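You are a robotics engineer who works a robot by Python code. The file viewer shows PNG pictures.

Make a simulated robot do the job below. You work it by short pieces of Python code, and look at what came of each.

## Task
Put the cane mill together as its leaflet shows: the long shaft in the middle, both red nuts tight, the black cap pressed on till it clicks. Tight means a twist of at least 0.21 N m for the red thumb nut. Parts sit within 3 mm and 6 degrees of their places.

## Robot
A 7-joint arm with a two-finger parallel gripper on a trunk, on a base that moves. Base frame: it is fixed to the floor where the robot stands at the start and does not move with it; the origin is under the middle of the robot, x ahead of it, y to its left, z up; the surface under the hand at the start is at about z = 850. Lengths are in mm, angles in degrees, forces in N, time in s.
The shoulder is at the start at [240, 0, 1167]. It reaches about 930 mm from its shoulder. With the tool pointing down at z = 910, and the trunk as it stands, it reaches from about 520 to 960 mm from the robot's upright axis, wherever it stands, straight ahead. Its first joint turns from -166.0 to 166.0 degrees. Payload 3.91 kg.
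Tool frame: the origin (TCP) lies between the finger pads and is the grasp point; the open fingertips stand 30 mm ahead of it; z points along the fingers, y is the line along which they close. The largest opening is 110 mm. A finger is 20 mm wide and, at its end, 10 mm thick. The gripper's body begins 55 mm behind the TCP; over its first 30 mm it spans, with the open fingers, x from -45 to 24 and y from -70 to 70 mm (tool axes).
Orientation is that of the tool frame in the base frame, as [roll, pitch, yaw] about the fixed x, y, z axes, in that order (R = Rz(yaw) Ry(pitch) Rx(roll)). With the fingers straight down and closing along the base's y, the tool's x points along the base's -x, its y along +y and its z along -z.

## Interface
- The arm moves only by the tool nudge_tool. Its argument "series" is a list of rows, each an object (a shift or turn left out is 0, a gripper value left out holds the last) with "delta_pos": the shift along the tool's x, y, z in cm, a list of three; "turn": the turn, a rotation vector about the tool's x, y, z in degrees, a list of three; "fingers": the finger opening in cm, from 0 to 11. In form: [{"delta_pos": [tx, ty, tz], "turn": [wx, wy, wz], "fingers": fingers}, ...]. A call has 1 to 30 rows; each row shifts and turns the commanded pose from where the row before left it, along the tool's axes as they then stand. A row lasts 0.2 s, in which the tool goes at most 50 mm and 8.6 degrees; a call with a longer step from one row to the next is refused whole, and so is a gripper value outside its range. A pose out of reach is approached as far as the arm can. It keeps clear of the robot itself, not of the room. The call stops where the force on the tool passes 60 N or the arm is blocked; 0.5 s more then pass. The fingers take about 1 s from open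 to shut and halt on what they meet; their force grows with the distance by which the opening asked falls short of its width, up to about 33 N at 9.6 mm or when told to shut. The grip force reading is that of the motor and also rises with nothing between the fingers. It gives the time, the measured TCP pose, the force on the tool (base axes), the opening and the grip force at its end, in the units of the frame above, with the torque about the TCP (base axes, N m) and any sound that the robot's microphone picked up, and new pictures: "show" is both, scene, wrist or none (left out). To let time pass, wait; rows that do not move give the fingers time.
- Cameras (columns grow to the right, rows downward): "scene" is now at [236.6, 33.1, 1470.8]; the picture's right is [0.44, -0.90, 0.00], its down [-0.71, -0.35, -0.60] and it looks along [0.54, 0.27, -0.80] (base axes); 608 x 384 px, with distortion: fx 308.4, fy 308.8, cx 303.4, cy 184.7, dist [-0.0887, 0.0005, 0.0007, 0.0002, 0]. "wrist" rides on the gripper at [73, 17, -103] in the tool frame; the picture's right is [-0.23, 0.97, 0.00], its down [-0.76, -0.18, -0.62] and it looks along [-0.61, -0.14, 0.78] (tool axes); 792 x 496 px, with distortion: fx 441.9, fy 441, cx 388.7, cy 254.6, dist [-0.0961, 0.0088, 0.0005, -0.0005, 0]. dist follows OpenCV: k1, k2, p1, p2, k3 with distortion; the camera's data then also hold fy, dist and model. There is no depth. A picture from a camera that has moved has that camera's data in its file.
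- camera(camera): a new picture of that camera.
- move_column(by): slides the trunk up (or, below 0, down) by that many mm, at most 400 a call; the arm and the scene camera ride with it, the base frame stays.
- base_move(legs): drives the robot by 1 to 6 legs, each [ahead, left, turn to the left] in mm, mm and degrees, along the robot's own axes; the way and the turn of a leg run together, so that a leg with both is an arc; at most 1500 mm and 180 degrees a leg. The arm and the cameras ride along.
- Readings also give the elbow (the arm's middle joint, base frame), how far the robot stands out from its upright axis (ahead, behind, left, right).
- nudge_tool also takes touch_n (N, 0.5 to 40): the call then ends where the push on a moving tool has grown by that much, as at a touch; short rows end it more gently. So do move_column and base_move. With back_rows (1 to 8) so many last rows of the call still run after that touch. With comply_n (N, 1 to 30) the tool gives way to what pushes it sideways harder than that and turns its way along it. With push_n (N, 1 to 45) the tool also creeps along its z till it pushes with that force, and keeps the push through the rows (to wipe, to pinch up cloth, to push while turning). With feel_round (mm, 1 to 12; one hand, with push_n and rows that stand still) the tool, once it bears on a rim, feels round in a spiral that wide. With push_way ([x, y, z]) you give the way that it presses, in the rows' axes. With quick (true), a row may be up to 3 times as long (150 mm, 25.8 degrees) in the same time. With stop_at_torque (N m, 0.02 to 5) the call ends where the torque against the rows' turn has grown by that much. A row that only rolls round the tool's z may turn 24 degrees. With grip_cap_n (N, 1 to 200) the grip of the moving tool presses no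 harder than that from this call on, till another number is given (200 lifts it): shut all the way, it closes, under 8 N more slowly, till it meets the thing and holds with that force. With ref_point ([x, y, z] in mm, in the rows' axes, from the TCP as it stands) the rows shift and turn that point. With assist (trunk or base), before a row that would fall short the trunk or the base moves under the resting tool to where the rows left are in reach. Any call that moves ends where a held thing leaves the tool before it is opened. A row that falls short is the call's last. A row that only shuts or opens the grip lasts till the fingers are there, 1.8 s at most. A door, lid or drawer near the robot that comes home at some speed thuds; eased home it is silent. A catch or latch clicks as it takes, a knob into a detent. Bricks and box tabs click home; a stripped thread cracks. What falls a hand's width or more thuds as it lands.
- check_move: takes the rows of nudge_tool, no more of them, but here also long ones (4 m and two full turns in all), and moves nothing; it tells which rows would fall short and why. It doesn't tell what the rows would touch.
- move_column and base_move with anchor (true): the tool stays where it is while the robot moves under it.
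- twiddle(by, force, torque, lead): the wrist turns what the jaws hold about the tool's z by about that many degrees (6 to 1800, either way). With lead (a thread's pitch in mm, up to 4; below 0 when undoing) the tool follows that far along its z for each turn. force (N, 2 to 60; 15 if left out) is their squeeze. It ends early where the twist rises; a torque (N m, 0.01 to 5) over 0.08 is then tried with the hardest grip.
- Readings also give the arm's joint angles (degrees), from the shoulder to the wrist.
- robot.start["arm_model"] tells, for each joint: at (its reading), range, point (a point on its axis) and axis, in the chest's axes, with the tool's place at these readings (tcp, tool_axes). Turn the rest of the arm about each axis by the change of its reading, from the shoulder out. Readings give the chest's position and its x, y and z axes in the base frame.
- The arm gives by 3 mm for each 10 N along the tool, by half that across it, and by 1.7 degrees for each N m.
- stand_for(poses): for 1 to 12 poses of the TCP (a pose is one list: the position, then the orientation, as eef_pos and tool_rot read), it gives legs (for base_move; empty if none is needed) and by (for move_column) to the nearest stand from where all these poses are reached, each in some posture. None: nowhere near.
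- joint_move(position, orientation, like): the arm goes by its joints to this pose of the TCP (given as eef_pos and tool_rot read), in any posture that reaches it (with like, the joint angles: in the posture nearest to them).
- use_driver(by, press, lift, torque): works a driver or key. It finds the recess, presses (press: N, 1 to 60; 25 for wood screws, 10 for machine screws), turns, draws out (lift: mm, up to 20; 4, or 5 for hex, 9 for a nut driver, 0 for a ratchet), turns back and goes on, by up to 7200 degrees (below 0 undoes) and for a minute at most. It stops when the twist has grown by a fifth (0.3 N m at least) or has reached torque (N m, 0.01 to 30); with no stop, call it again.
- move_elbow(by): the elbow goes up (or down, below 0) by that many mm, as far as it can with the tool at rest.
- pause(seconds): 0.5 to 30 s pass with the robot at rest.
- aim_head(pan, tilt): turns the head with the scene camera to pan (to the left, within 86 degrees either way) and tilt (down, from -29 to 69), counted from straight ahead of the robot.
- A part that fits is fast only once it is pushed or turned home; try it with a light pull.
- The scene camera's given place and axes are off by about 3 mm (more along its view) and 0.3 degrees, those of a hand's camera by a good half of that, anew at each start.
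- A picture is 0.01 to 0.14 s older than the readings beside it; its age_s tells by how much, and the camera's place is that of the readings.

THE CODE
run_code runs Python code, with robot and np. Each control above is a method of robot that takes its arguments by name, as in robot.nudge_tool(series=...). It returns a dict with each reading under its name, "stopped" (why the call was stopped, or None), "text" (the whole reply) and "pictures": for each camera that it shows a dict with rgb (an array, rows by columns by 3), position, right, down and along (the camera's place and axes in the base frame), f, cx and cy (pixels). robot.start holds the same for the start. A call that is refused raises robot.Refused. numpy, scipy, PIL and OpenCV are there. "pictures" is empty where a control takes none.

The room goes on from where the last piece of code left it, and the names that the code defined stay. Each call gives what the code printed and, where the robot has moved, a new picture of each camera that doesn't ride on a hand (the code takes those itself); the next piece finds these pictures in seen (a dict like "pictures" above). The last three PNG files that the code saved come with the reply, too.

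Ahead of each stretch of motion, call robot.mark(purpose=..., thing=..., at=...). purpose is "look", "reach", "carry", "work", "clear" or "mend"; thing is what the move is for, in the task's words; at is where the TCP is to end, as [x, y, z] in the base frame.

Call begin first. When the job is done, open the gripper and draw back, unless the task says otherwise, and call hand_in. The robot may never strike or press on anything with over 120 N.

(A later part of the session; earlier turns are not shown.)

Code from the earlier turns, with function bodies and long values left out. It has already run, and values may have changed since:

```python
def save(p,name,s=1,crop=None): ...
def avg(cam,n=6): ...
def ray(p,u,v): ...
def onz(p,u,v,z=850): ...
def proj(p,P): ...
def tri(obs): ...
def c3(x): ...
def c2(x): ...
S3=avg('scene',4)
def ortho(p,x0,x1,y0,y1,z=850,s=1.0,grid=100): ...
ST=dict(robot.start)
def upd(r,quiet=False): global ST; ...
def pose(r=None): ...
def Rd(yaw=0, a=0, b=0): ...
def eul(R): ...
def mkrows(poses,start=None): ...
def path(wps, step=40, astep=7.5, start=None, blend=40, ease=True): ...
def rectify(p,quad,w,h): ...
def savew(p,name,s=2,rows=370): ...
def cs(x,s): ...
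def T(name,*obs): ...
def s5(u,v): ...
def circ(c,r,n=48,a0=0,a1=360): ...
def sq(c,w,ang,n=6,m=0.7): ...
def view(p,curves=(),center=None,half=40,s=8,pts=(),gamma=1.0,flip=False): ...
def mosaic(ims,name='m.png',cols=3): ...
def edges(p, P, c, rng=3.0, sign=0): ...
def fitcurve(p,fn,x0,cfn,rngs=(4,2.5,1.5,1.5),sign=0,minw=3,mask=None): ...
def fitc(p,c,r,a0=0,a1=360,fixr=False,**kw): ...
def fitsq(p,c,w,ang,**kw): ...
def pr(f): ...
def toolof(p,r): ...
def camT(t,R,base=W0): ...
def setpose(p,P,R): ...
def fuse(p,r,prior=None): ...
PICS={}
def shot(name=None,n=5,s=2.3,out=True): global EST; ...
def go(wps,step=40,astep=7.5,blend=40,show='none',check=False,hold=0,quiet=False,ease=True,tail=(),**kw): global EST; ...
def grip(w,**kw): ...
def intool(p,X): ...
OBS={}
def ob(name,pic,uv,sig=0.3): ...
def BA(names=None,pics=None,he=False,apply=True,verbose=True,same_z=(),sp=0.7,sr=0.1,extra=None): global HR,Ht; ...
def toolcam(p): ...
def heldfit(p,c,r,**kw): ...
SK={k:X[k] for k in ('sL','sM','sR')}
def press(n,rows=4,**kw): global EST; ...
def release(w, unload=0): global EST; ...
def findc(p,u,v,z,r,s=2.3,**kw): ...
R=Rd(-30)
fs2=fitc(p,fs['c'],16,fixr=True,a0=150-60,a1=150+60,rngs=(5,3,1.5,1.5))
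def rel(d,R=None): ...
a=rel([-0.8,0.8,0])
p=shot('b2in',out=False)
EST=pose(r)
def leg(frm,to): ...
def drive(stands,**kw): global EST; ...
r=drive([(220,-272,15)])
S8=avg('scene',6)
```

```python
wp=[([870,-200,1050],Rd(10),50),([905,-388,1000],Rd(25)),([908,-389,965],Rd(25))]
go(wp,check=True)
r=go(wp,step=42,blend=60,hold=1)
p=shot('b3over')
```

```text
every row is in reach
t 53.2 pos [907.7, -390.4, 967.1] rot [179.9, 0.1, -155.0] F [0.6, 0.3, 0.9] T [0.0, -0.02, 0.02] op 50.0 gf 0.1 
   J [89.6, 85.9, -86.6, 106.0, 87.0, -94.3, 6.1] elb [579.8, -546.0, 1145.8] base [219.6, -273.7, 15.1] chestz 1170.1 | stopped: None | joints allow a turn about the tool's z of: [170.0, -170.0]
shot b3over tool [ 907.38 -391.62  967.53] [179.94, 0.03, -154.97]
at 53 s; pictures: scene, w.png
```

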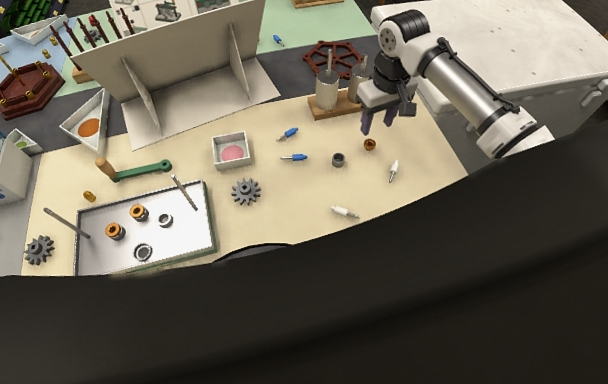

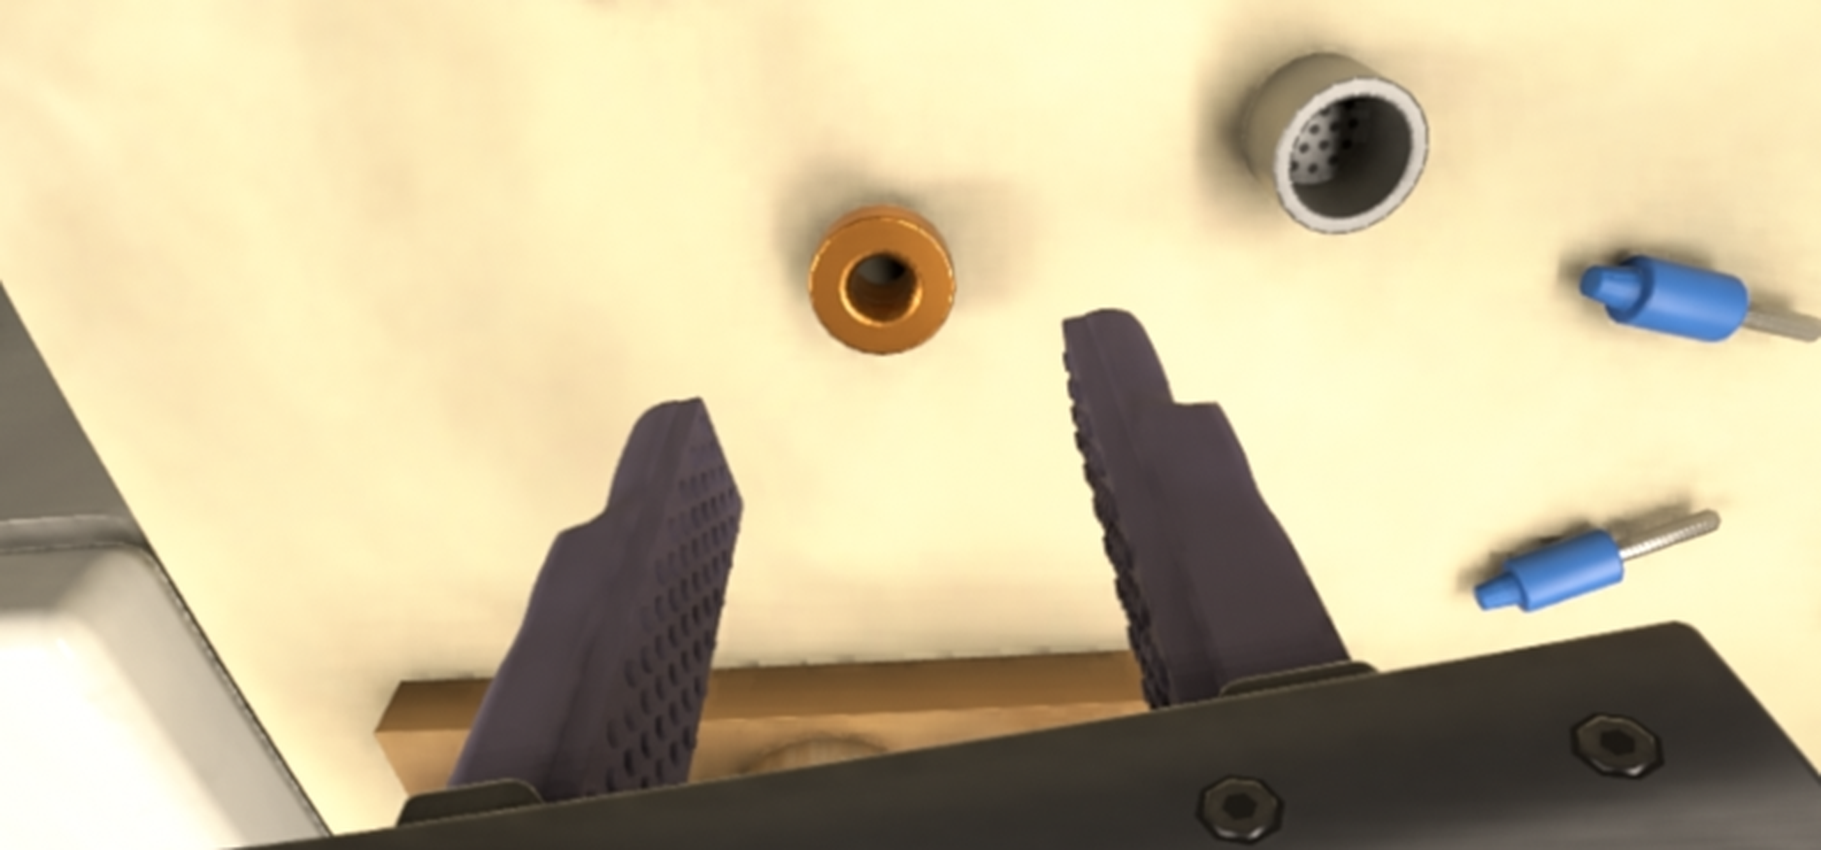

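```python
f=findc(p,882,287,869.2,15); c=f['c']
fst=findc(p,1351,156,878,14); ob('str','b3over',fst['uv'])
CMD=np.array([908,-389,965.]); EST=(0.5*CMD+0.5*EST[0],EST[1])
def pickbush(c,R,z=892.5):
    global p
    r=go([([c[0],c[1],z+28],R,46),([c[0],c[1],z],None,46)],step=25,blend=10)
    p=shot('pre',out=False); f=fitc(p,p['tp']+[0,0,-23.4],15,rngs=(7,4,2,1.5)); pr(f); t=intool(p,f['c']); print(t)
    if not(np.abs(t[:2]).max()<3 and f['n']>35 and abs(f['r']-15)<0.6):
        savew(p,'w.png',2.3); raise Exception('bush not between the fingers')
    r=grip(0); assert 25<r['opening']<30
    return t
tb=pickbush(c,Rd(25))
PICS['b3pre']=p
robot.mark(purpose='carry',thing='bush',at=[704,64,921])
R=Rd(75); ov=SK['sR']+R.apply([-15,0,0])
wp=[([c[0]-5,c[1]+5,950],None),([780,-120,1072],Rd(55)),([ov[0]+3,ov[1]-10,1072],R),([ov[0],ov[1],1020],None),([ov[0],ov[1],965],None)]
go(wp,check=True)
r=go(wp,step=40,blend=40,hold=1)
p=shot('b3sock')
```

```text
{'c': [915.93, -392.02, 869.2], 'r': 14.88, 'res': 0.24, 'n': 46, 'uv': [383.29, 125.35]}
{'c': [868.61, -313.12, 878.0], 'r': 14.33, 'res': 0.29, 'n': 47, 'uv': [587.18, 69.36]}
t 54.4 pos [917.7, -391.9, 892.5] rot [179.9, 0.0, -155.0] F [-0.5, -0.3, -0.5] T [-0.06, 0.01, 0.02] op 45.8 gf 0.1 
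   J [88.5, 80.7, -93.2, 102.8, 80.4, -89.0, 4.6] elb [589.6, -538.4, 1111.5] base [219.6, -273.7, 15.1] chestz 1170.1 | stopped: None | joints allow a turn about the tool's z of: [170.0, -170.0]
shot pre tool [ 917.08 -392.25  892.8 ] [179.93, -0.01, -154.96]
{'c': [915.89, -391.23, 869.4], 'r': 14.94, 'res': 0.14, 'n': 48, 'uv': [391.72, 188.23]}
[ 0.64980432  1.39978532 23.40187795]
t 55.4 pos [917.6, -391.9, 892.7] rot [179.9, 0.0, -155.0] F [-0.7, 0.6, 0.5] T [-0.02, -0.01, -0.01] op 28.0 gf 33.0 
   J [88.6, 80.7, -93.1, 102.8, 80.3, -89.0, 4.6] elb [589.6, -538.4, 1111.5] base [219.6, -273.7, 15.1] chestz 1170.1 | stopped: None | mean force: [-0.15, 0.16, -0.19] joints allow a turn about the tool's z of: [170.0, -170.0]
every row is in reach
t 59.8 pos [709.0, 78.3, 964.3] rot [179.8, -0.1, -105.3] F [-0.3, 0.2, -0.7] T [0.0, 0.01, 0.01] op 28.0 gf 33.4 
   J [29.8, 92.9, -91.6, 126.6, 91.5, -87.0, 37.1] elb [810.6, -269.9, 1188.0] base [219.6, -273.7, 15.1] chestz 1170.1 | stopped: None | joints allow a turn about the tool's z of: [130.0, -200.0]
shot b3sock tool [708.74  78.49 964.83] [179.86, -0.15, -105.36]
at 60 s; pictures: scene, w.png
```

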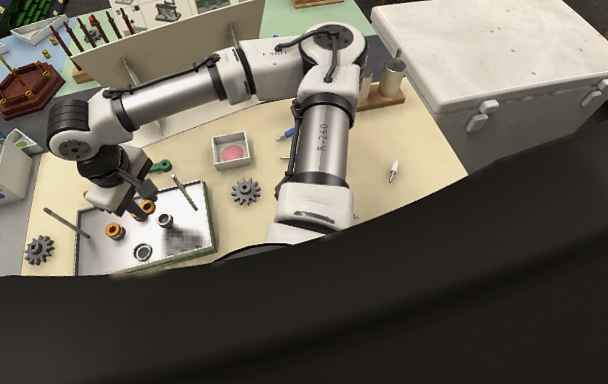

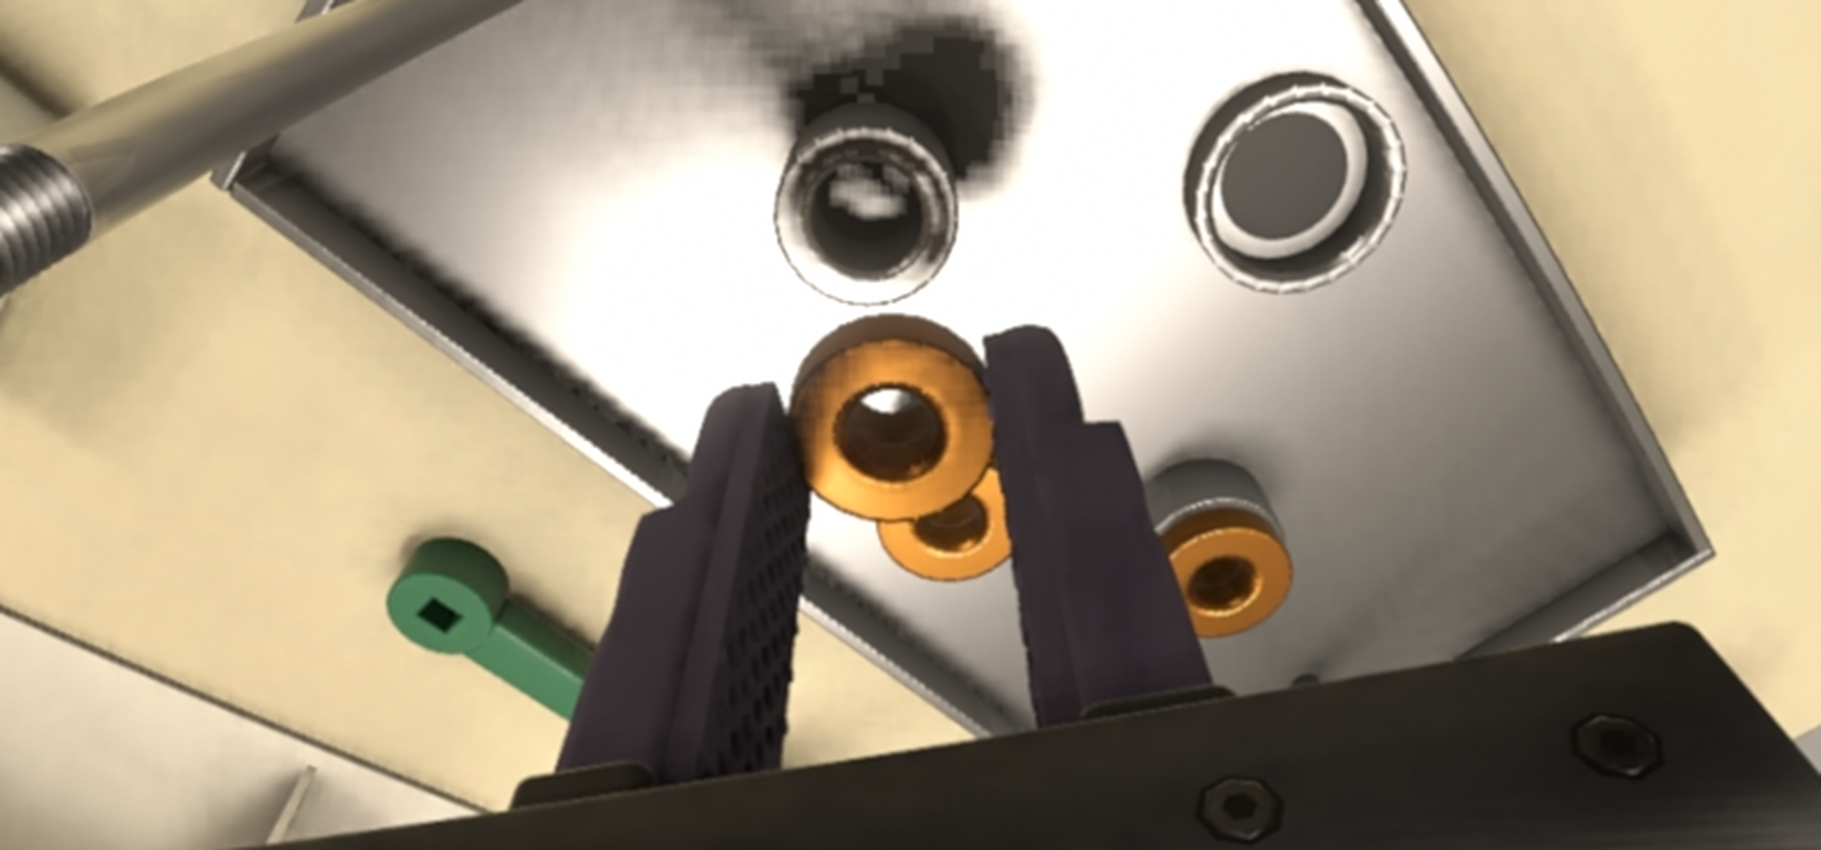

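```python
fs=findc(p,866,215,889.4,16,rngs=(2.5,1.5,1.5))
fd=findc(p,1300,188,885,18,rngs=(3,2,1.5,1.5))
fh,q=heldfit(p,[0.6,0,23.4],14.9,mask=lambda P,uv:np.abs(P[:,1])<12.5); pr(fh)
ob('sR','b3sock',fs['uv']); ob('drain','b3sock',fd['uv']); ob('crank','b3sock',(cs(439,2.3),cs(613,2.3)),0.5)
print('drain',tri([(PICS[k],*OBS['drain'][k][0]) for k in OBS['drain']]))
tgt=fs['c']-R.apply(fh['t']); print(tgt)
r=go([([tgt[0],tgt[1],946],R),([tgt[0],tgt[1],937],R)],step=20,blend=5)
p=shot('b3low',out=False)
fd2=fitc(p,fd['c'],fd['r'],rngs=(5,3,1.5,1.5)); pr(fd2)
fs2=fitc(p,fs['c'],16,fixr=True,a0=255-60,a1=255+60,rngs=(5,3,1.5,1.5)); pr(fs2)
print('socket in tool',intool(p,fs2['c']),intool(p,fs['c']+fd2['c']-fd['c']),'bush',fh['t'])
mosaic([view(p,[circ(fs2['c'],16),circ(fd2['c'],fd2['r'])],center=(480,170),half=(200,110),s=4,gamma=0.8)])
```

```text
{'c': [706.27, 64.18, 889.4], 'r': 15.9, 'res': 0.23, 'n': 45, 'uv': [376.09, 95.89]}
{'c': [635.56, 96.23, 885.0], 'r': 17.64, 'res': 0.24, 'n': 42, 'uv': [565.73, 81.64]}
{'c': [-0.68, -0.46, -23.4], 'r': 14.67, 'res': 0.28, 'n': 26, 'uv': [386.07, 189.3], 't': [0.68, -0.46, 23.4]}
drain (array([635.07381214,  97.73789707, 881.73394295]), [array([-0.5, -0.2]), array([-0.5,  0.3])])
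[705.99996742  64.95033759 912.8       ]
t 60.8 pos [706.5, 65.8, 935.1] rot [179.8, -0.1, -104.8] F [0.0, -0.7, -1.2] T [0.01, 0.02, 0.01] op 28.0 gf 33.1 
   J [31.7, 90.8, -95.3, 128.4, 87.5, -85.4, 36.6] elb [807.4, -279.7, 1172.2] base [219.6, -273.7, 15.1] chestz 1170.1 | stopped: None | joints allow a turn about the tool's z of: [130.0, -200.0]
shot b3low tool [706.6   65.36 935.8 ] [179.81, -0.09, -104.82]
{'c': [635.42, 95.2, 885.0], 'r': 17.54, 'res': 0.26, 'n': 42, 'uv': [594.01, 138.72]}
{'c': [705.51, 64.07, 889.4], 'r': 16.0, 'res': 0.14, 'n': 39, 'uv': [388.65, 154.97]}
socket in tool [ 1.44721349  0.57649676 46.40298394] [ 2.18878078 -0.265718   46.40148079] bush [ 0.67819296 -0.46241745 23.4       ]
at 61 s; pictures: scene, m.png
```

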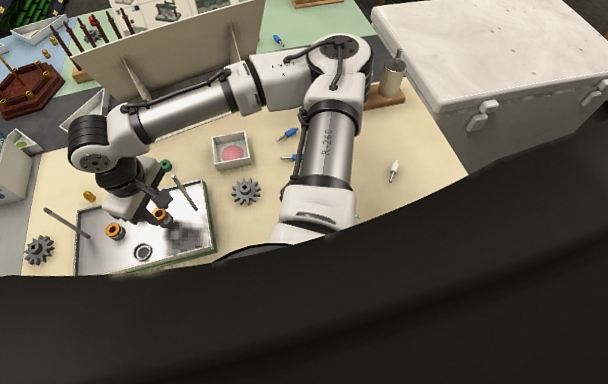

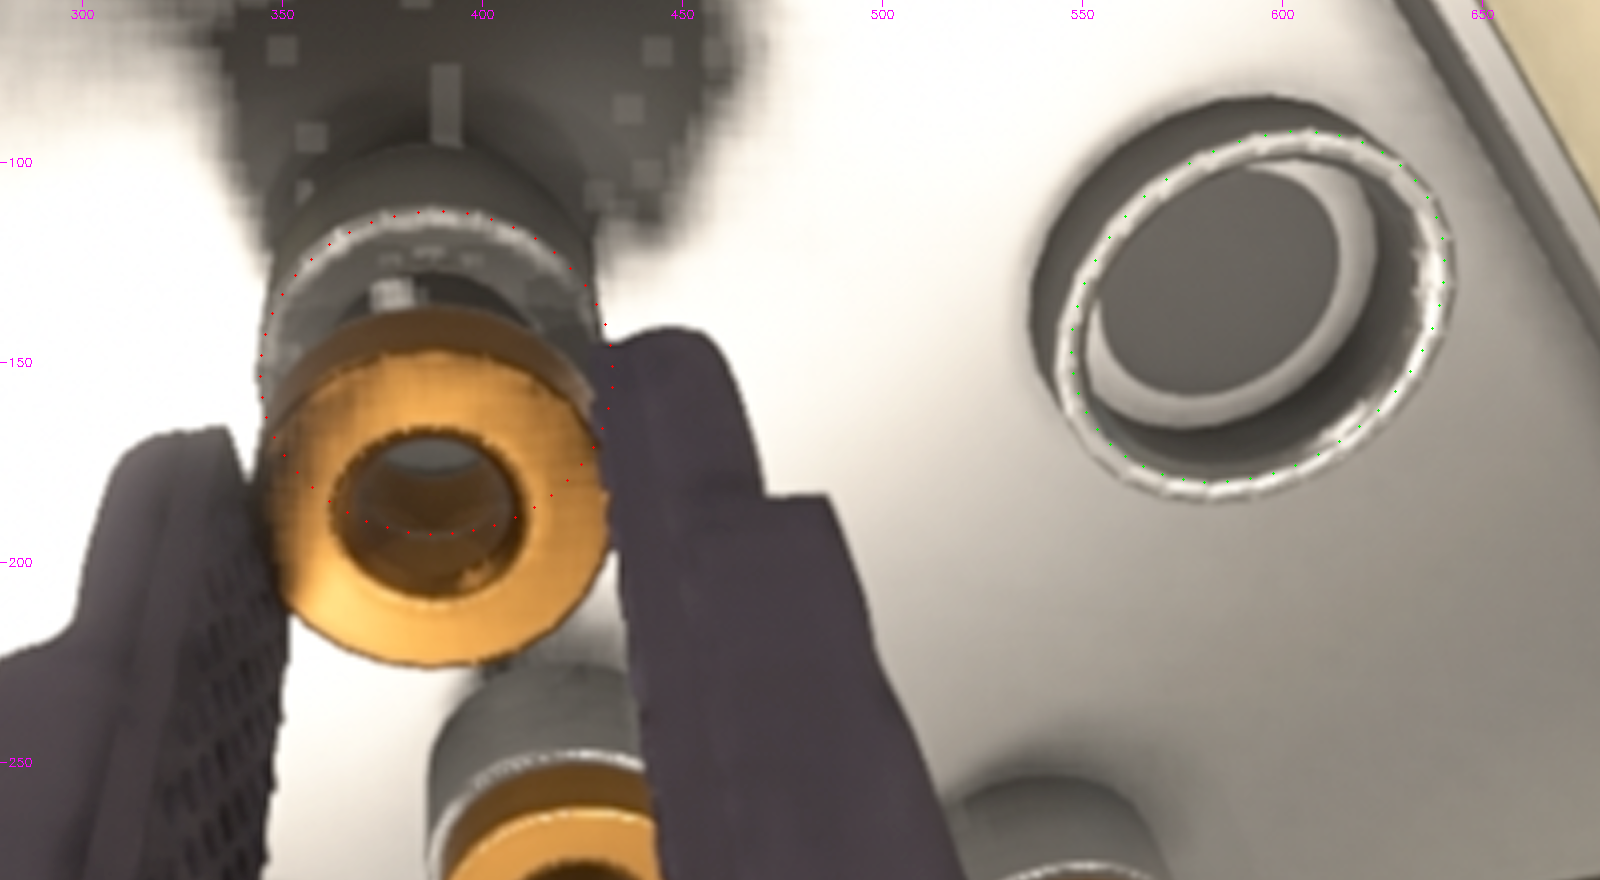

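```python
a=rel([0.9,0.6,0])
r=go([([a[0],a[1],934],R),([a[0],a[1],912],R)],step=3,touch_n=15,ease=False,blend=0)
p=shot('b3in',out=False)
mosaic([view(p,[circ(fs2['c'],16)],center=(480,170),half=(200,110),s=4,gamma=0.8)])
```

```text
t 63.2 pos [704.9, 66.0, 923.2] rot [-179.6, 0.1, -104.8] F [-0.5, -0.6, -0.1] T [-0.03, 0.01, 0.02] op 27.0 gf 33.3 
   J [31.4, 90.3, -97.3, 128.6, 85.4, -84.3, 37.3] elb [806.5, -277.8, 1167.6] base [219.6, -273.7, 15.1] chestz 1170.0 | stopped: stopped in row 9: the force on the tool changed by as much as was asked; the commanded pose now lies on the row's line, as far along as the tool got | joints allow a turn about the tool's z of: [130.0, -210.0] stopped in row 9: the force on the tool changed by as much as was asked; the commanded pose now lies on the row's line, as far along as the tool got
shot b3in tool [705.67  65.66 923.88] [-179.63, 0.06, -104.83]
at 63 s; pictures: scene, m.png
```

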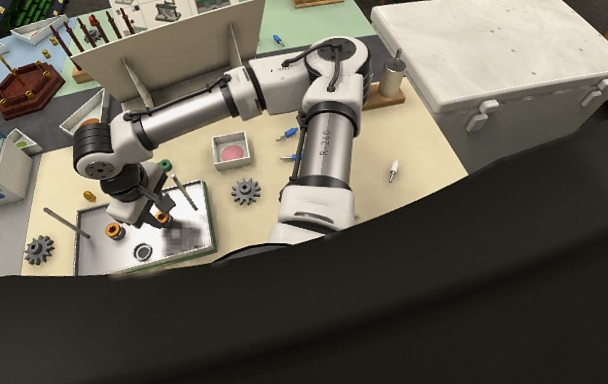

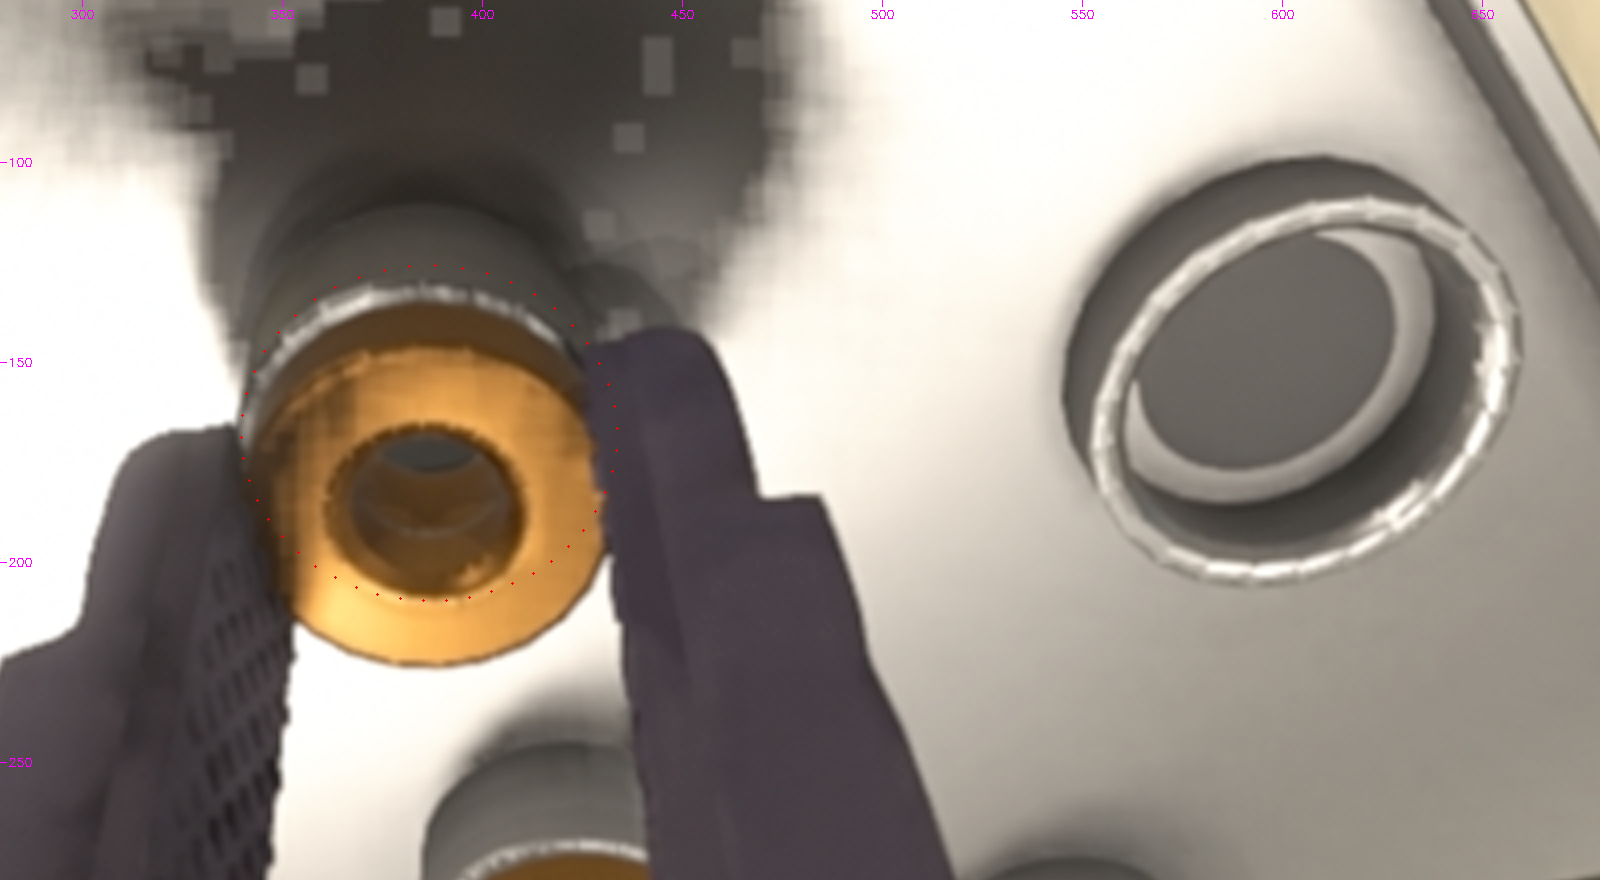

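```python
robot.mark(purpose='clear',thing='bush',at=[705,65,1065])
r=release(46)
pp=PICS['b3pre']; f2=fitc(pp,fst['c'],14.3,rngs=(8,5,3,1.5,1.5)); pr(f2); ob('str','b3pre',f2['uv'])
ob('bush3','b3over',(383.29,125.35)); ob('bush3','b3pre',(391.72,188.23))
print(tri([(PICS[k],*OBS['str'][k][0]) for k in OBS['str']]))
T('str',(PICS['b3over'],*OBS['str']['b3over'][0],1),(S3,964,556,3))
mosaic([view(pp,[circ(f2['c'],f2['r']),circ([*f2['c'][:2],850],f2['r'])],half=75,s=5),view(PICS['b3over'],[circ(fst['c'],fst['r']),circ([*fst['c'][:2],850],fst['r'])],half=75,s=5)])
robot.mark(purpose='reach',thing='strainer',at=[868,-313,895])
c=fst['c']
r=go([([705,65,1062],None),([790,-130,1062],Rd(55),50),([c[0],c[1],990],Rd(30)),([c[0],c[1],955],Rd(30))],step=42,blend=50,hold=1)
p=shot('stover')
```

```text
t 64.0 pos [705.2, 65.7, 924.5] rot [-179.6, 0.1, -104.8] F [-0.7, 0.3, -0.3] T [0.02, -0.02, 0.02] op 46.0 gf 0.1 
   J [31.4, 90.4, -97.2, 128.6, 85.5, -84.4, 37.3] elb [805.3, -274.4, 1169.3] base [219.6, -273.7, 15.1] chestz 1170.1 | stopped: None | mean force: [-0.21, 0.0, -0.1] joints allow a turn about the tool's z of: [130.0, -210.0]
{'c': [868.5, -313.45, 878.0], 'r': 14.16, 'res': 0.37, 'n': 47, 'uv': [698.12, 113.27]}
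(array([ 868.74541778, -312.61036974,  876.96103138]), [array([ 0. , -0.1]), array([-0.1,  0.1])])
str [ 869.6 -310.6  873.1] [[0.1, 0.3], [0.0, 0.0]]
t 67.7 pos [866.3, -315.2, 954.6] rot [-180.0, 0.0, -150.2] F [-0.3, -0.3, 0.1] T [0.0, -0.01, -0.02] op 50.3 gf 0.1 
   J [88.8, 85.9, -89.2, 118.9, 86.7, -92.6, 15.3] elb [583.0, -543.9, 1142.9] base [219.6, -273.7, 15.1] chestz 1170.1 | stopped: None | joints allow a turn about the tool's z of: [160.0, -180.0]
shot stover tool [ 866.37 -315.24  954.69] [-179.94, 0.01, -150.27]
at 68 s; pictures: scene, m.png, w.png
```

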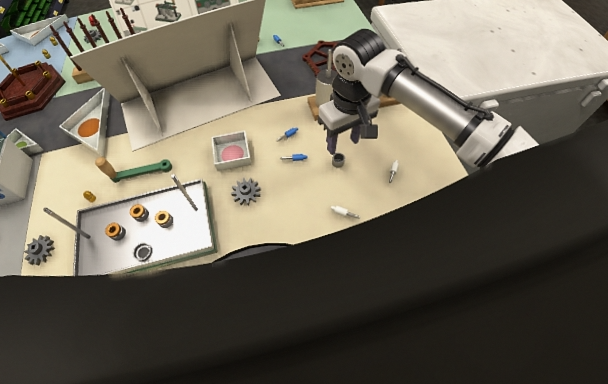

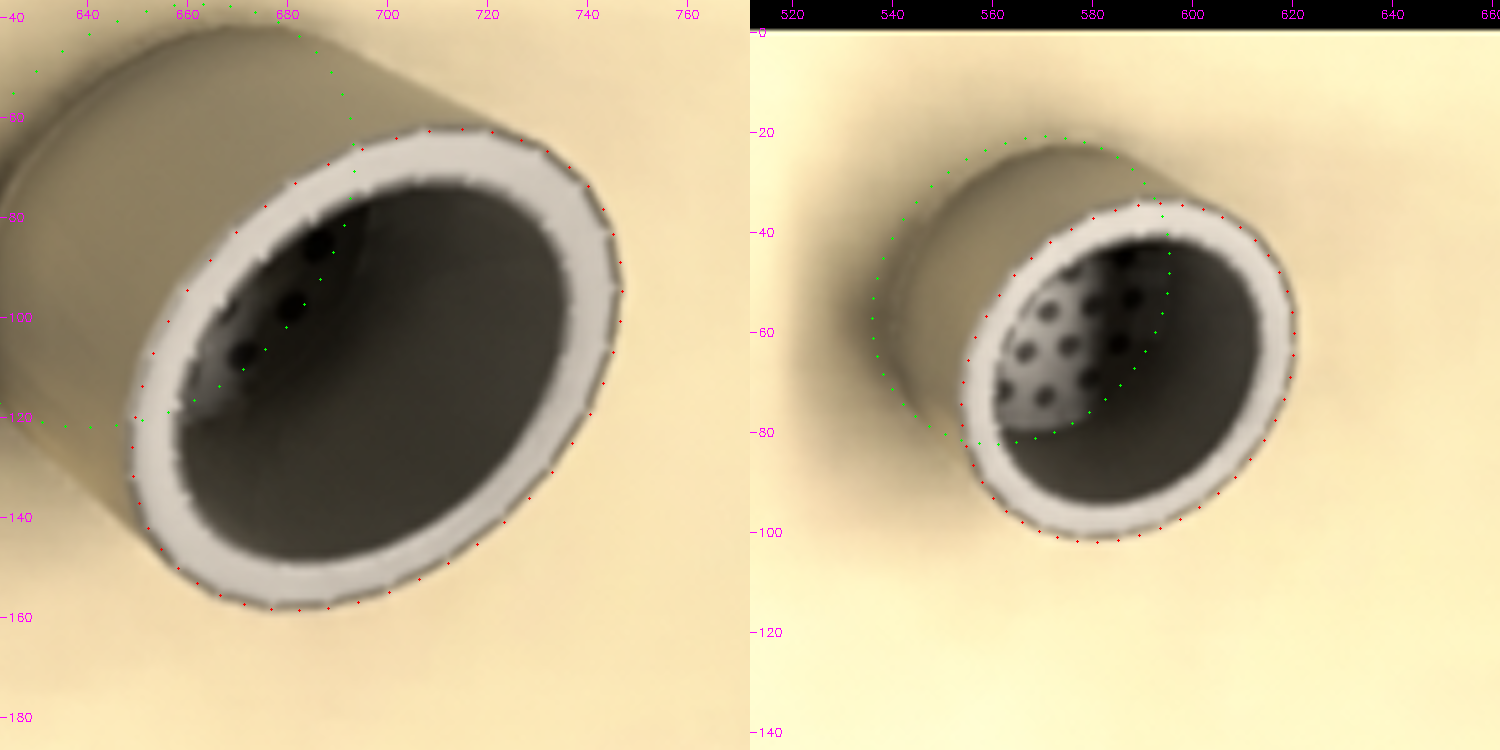

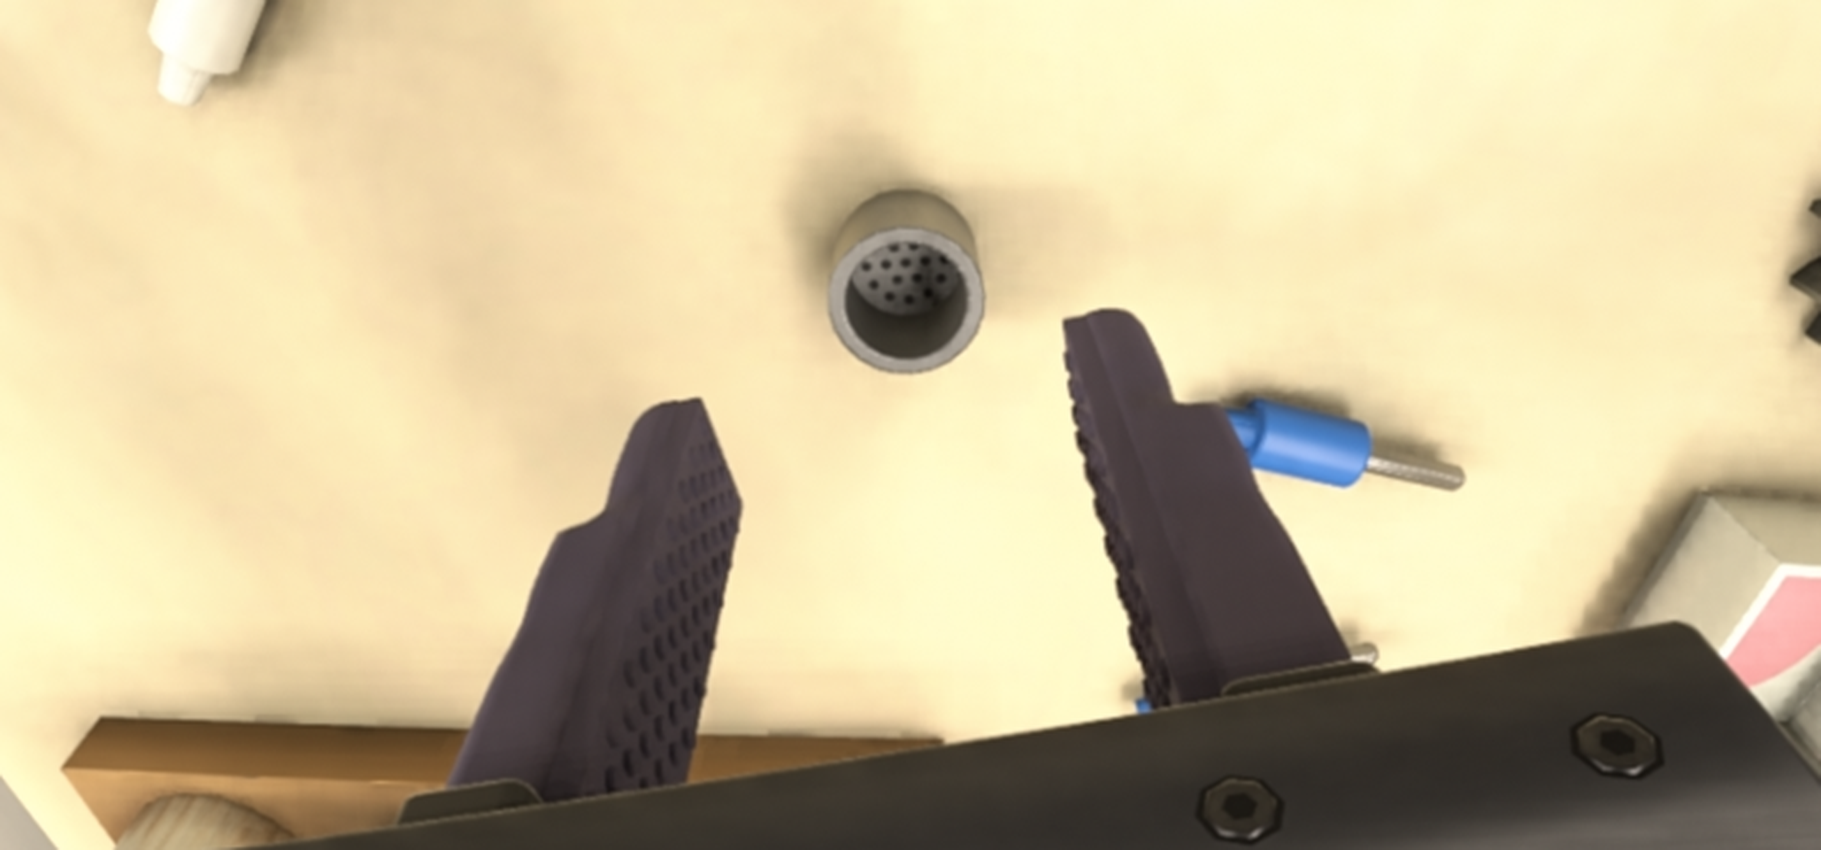

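```python
f=findc(p,906,300,876,14.4); c=f['c']; ob('str','stover',f['uv']); print(tri([(PICS[k],*OBS['str'][k][0]) for k in OBS['str']]))
R=Rd(30)
r=go([([c[0],c[1],920],R,46),([c[0],c[1],896],None,46)],step=25,blend=10)
p=shot('stpre',out=False); f=fitc(p,p['tp']+[0,0,-20.5],14.4,rngs=(7,4,2,1.5)); pr(f); t=intool(p,f['c']); print(t)
assert np.abs(t[:2]).max()<3 and f['n']>35
r=grip(0); assert 24<r['opening']<30
robot.mark(purpose='carry',thing='strainer',at=[635,98,920])
R=Rd(15); DR=np.array([635.1,97.7,882]); ov=DR+R.apply([-17,0,0])
wp=[([c[0]-5,c[1]+5,950],None),([745,-110,1072],Rd(20)),([ov[0]+3,ov[1]-12,1072],R),([ov[0],ov[1],1020],None),([ov[0],ov[1],965],None)]
go(wp,check=True)
r=go(wp,step=40,blend=40,hold=1)
p=shot('stsock')
```

```text
{'c': [868.96, -312.0, 876.0], 'r': 14.5, 'res': 0.23, 'n': 47, 'uv': [393.79, 132.23]}
(array([ 868.88792488, -312.08066309,  876.17980712]), [array([0.3, 0. ]), array([-0.3,  0. ]), array([-0.1, -0. ])])
t 69.1 pos [869.1, -311.0, 896.5] rot [-180.0, 0.0, -150.2] F [-0.1, -0.1, 0.0] T [0.0, -0.01, 0.03] op 46.2 gf 0.0 
   J [88.1, 81.3, -95.5, 117.4, 79.6, -89.1, 15.0] elb [590.1, -538.3, 1111.6] base [219.6, -273.7, 15.1] chestz 1170.1 | stopped: None | joints allow a turn about the tool's z of: [160.0, -180.0]
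shot stpre tool [ 869.28 -310.78  896.56] [-179.96, -0.01, -150.22]
{'c': [868.41, -311.82, 876.06], 'r': 14.57, 'res': 0.23, 'n': 48, 'uv': [385.62, 192.34]}
[ 1.2673439  -0.4553907  20.50056849]
t 70.1 pos [869.0, -311.0, 896.6] rot [-179.9, 0.1, -149.8] F [0.2, 0.0, 0.5] T [-0.02, -0.03, -0.02] op 26.6 gf 33.2 
   J [88.1, 81.3, -95.5, 117.4, 79.6, -89.1, 14.7] elb [590.1, -538.3, 1111.6] base [219.6, -273.7, 15.1] chestz 1170.1 | stopped: None | mean force: [-0.21, -0.16, 0.35] joints allow a turn about the tool's z of: [160.0, -180.0]
every row is in reach
t 74.2 pos [651.6, 101.8, 964.6] rot [179.7, 0.0, -164.8] F [-0.4, 0.2, 0.0] T [0.02, -0.02, 0.04] op 26.6 gf 33.1 
   J [22.1, 100.4, -94.8, 129.9, 94.9, -79.5, 106.7] elb [807.6, -222.5, 1231.2] base [219.6, -273.7, 15.1] chestz 1169.9 | stopped: None | joints allow a turn about the tool's z of: [70.0, -270.0]
shot stsock tool [651.15 101.81 965.09] [179.76, 0.01, -164.77]
at 74 s; pictures: scene, w.png
```

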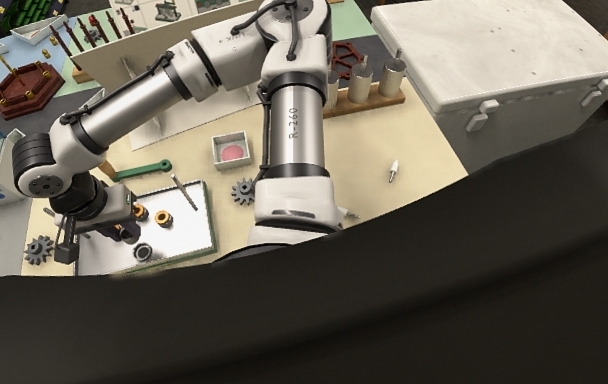

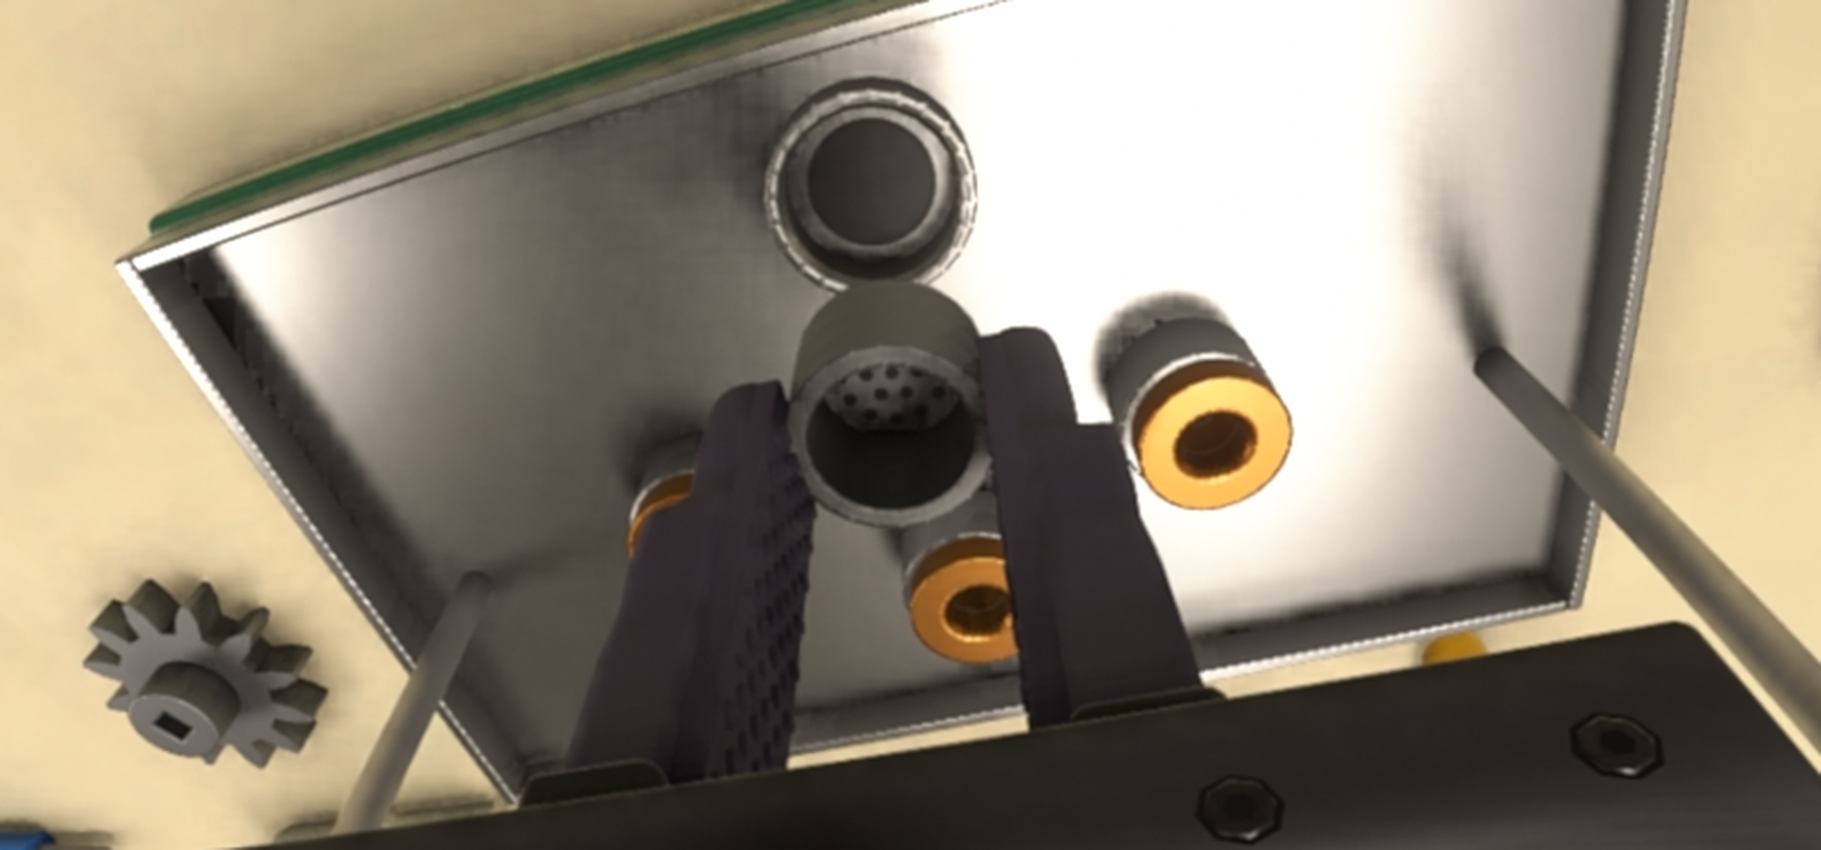

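```python
fd=findc(p,870,192,884,18,rngs=(3,2,1.5,1.5)); ob('drain','stsock',fd['uv'])
fb=findc(p,1216,444,897.4,15); ob('bL','stsock',fb['uv'])
pb=PICS['b3sock']; fb2=findc(pb,1225,583,897.4,15,mask=lambda P,uv:uv[:,0]>520); ob('bL','b3sock',fb2['uv'])
ob('gearR','stsock',(cs(169,2.3),cs(725,2.3)),0.6)
X=BA(same_z=[('sL','sM','sR')],names=['sL','sM','sR','drain','bL','gearR','crank','bush1','rodL'])
EST=(p['tp'].copy(),p['tR'])
fd=fitc(p,X['drain'],18,rngs=(3,2,1.5,1.5)); pr(fd)
fh,q=heldfit(p,[1.2,0,20.4],14.5,mask=lambda P,uv:np.abs(P[:,1])<12); pr(fh)
mosaic([view(p,[circ(fd['c'],fd['r'])],half=60,s=6),view(q,[circ(fh['c'],fh['r']),circ(fh['c']-[0,0,22],fh['r'])],half=70,s=5)])
```

```text
{'c': [634.78, 98.02, 884.0], 'r': 17.68, 'res': 0.31, 'n': 38, 'uv': [379.41, 84.33]}
{'c': [676.21, 165.47, 897.4], 'r': 14.93, 'res': 0.12, 'n': 46, 'uv': [528.28, 194.12]}
{'c': [676.0, 165.95, 897.4], 'r': 15.18, 'res': 0.11, 'n': 30, 'uv': [531.13, 254.52]}
W0 [ 0.37 -0.16  0.42 -0.05 -0.07  0.03]
W3 [ 0.86  0.75  0.5   0.05  0.07 -0.07]
W4 [ 0.98 -0.9   0.03 -0.04 -0.02  0.02]
b1over [ 0.07  0.27 -0.29  0.   -0.02  0.08]
b1pre [ 0.02 -0.25  0.09 -0.   -0.   -0.  ]
b2sock [-0.63 -0.45  0.54 -0.02  0.   -0.04]
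b3sock [-1.25  1.07 -1.57  0.05 -0.05 -0.1 ]
stsock [-0.52 -0.19 -0.17 -0.01  0.    0.15]
sL [674.22 164.14 890.18] sd [0.4 0.4 0.8] {}
sM [718.22 123.27 890.18] sd [0.4 0.3 0.8] {}
sR [704.4   64.57 890.19] sd [0.4 0.4 0.8] {}
drain [634.47  97.73 883.02] sd [0.4 0.4 0.8] {}
bL [674.91 164.91 898.32] sd [0.4 0.5 0.9] {}
gearR [786.59 -97.26 876.64] sd [0.6 0.9 1. ] {}
crank [858.44 107.04 863.35] sd [0.8 0.4 1.1] {}
bush1 [859.11  36.48 868.68] sd [1.  0.6 1.7] {}
rodL [ 666.19  231.82 1011.82] sd [0.6 0.8 0.9] {}
{'c': [634.52, 97.78, 883.02], 'r': 17.75, 'res': 0.28, 'n': 38, 'uv': [379.44, 84.31]}
{'c': [-1.3, -0.07, -20.4], 'r': 14.44, 'res': 0.33, 'n': 28, 'uv': [386.77, 192.18], 't': [1.3, -0.07, 20.4]}
at 74 s; pictures: m.png
```

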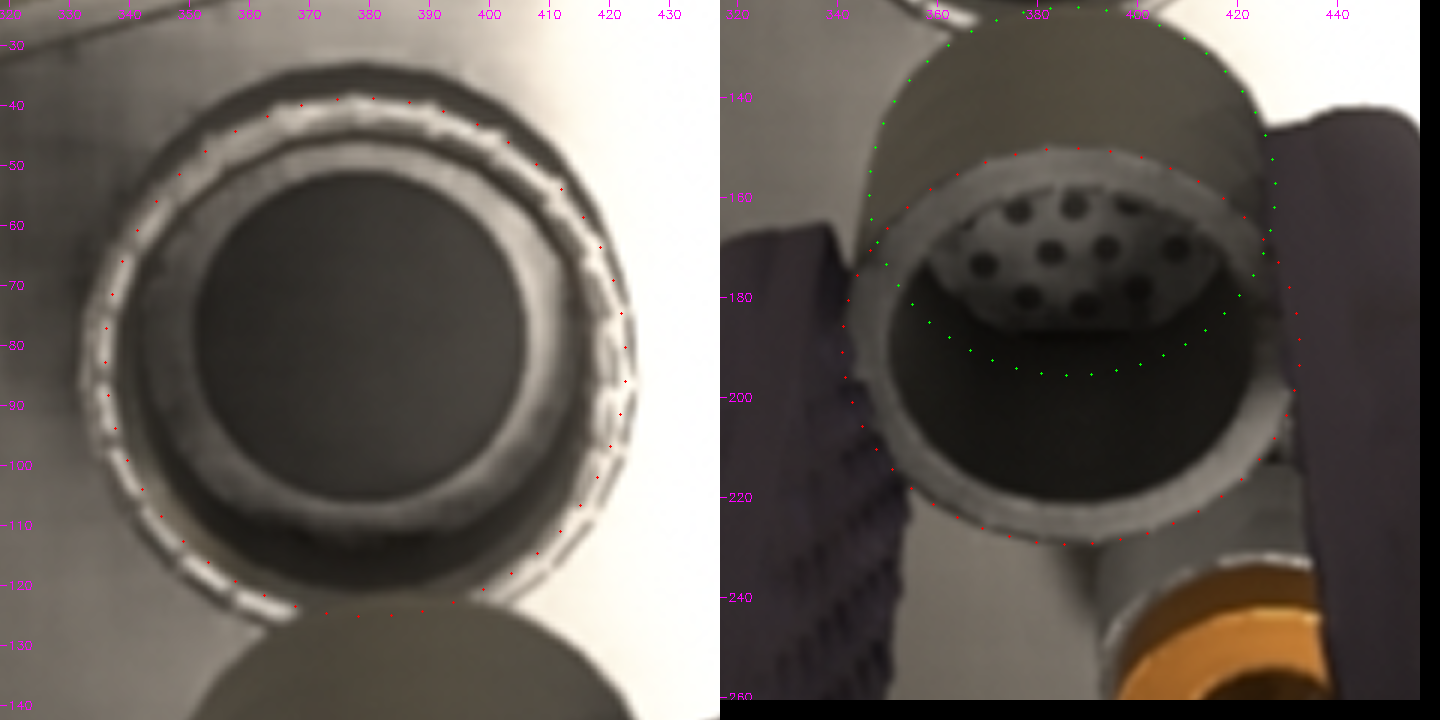

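```python
fdd=fitc(p,onz(p,378.2,79,875),11.8,rngs=(2,1.5,1.5),sign=1); pr(fdd)
ctr=(fdd['c']+onz(p,378.3,84.5,883))/2; print(ctr,onz(p,378.3,84.5,883))
tgt=ctr-R.apply(fh['t']); print(tgt)
r=go([([tgt[0],tgt[1],944],R),([tgt[0],tgt[1],935],R)],step=20,blend=5)
p=shot('stlow',out=False)
f3=fitc(p,fb['c']*[1,1,0]+[-0.6,-0.3,898.2],15,rngs=(6,3,1.5,1.5)); pr(f3)
fb=fitc(PICS['stsock'],X['bL'],15); pr(fb)
print('drain in tool',intool(p,np.r_[ctr[:2],883]+(f3['c']-fb['c'])*[1,1,0]),'held',fh['t'])
mosaic([view(p,[circ(np.r_[ctr[:2],883]+(f3['c']-fb['c'])*[1,1,0],18.7),circ(f3['c'],15)],center=(450,170),half=(200,110),s=4,gamma=0.8)])
```

```text
{'c': [634.97, 97.37, 875.0], 'r': 11.84, 'res': 0.11, 'n': 48, 'uv': [378.67, 79.53]}
[634.7939069   97.34591785 879.        ] [634.6196045   97.32141654 883.        ]
[636.02996605  97.7532509  899.4       ]
t 75.2 pos [636.3, 97.0, 935.4] rot [-179.8, -0.1, -165.2] F [0.0, -0.2, 0.2] T [0.0, -0.02, -0.03] op 26.6 gf 32.9 
   J [20.5, 98.2, -98.8, 131.6, 90.6, -78.2, 110.6] elb [809.3, -208.8, 1217.2] base [219.6, -273.7, 15.1] chestz 1169.9 | stopped: None | joints allow a turn about the tool's z of: [60.0, -280.0]
shot stlow tool [635.7   97.05 935.69] [-179.81, -0.19, -165.2]
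{'c': [675.19, 164.66, 898.2], 'r': 14.84, 'res': 0.15, 'n': 48, 'uv': [550.07, 262.54]}
{'c': [674.89, 164.9, 898.32], 'r': 14.84, 'res': 0.12, 'n': 46, 'uv': [528.27, 194.11]}
drain in tool [ 0.38825791  0.38353785 52.69300147] held [ 1.299367   -0.07353787 20.4       ]
at 75 s; pictures: scene, m.png
```

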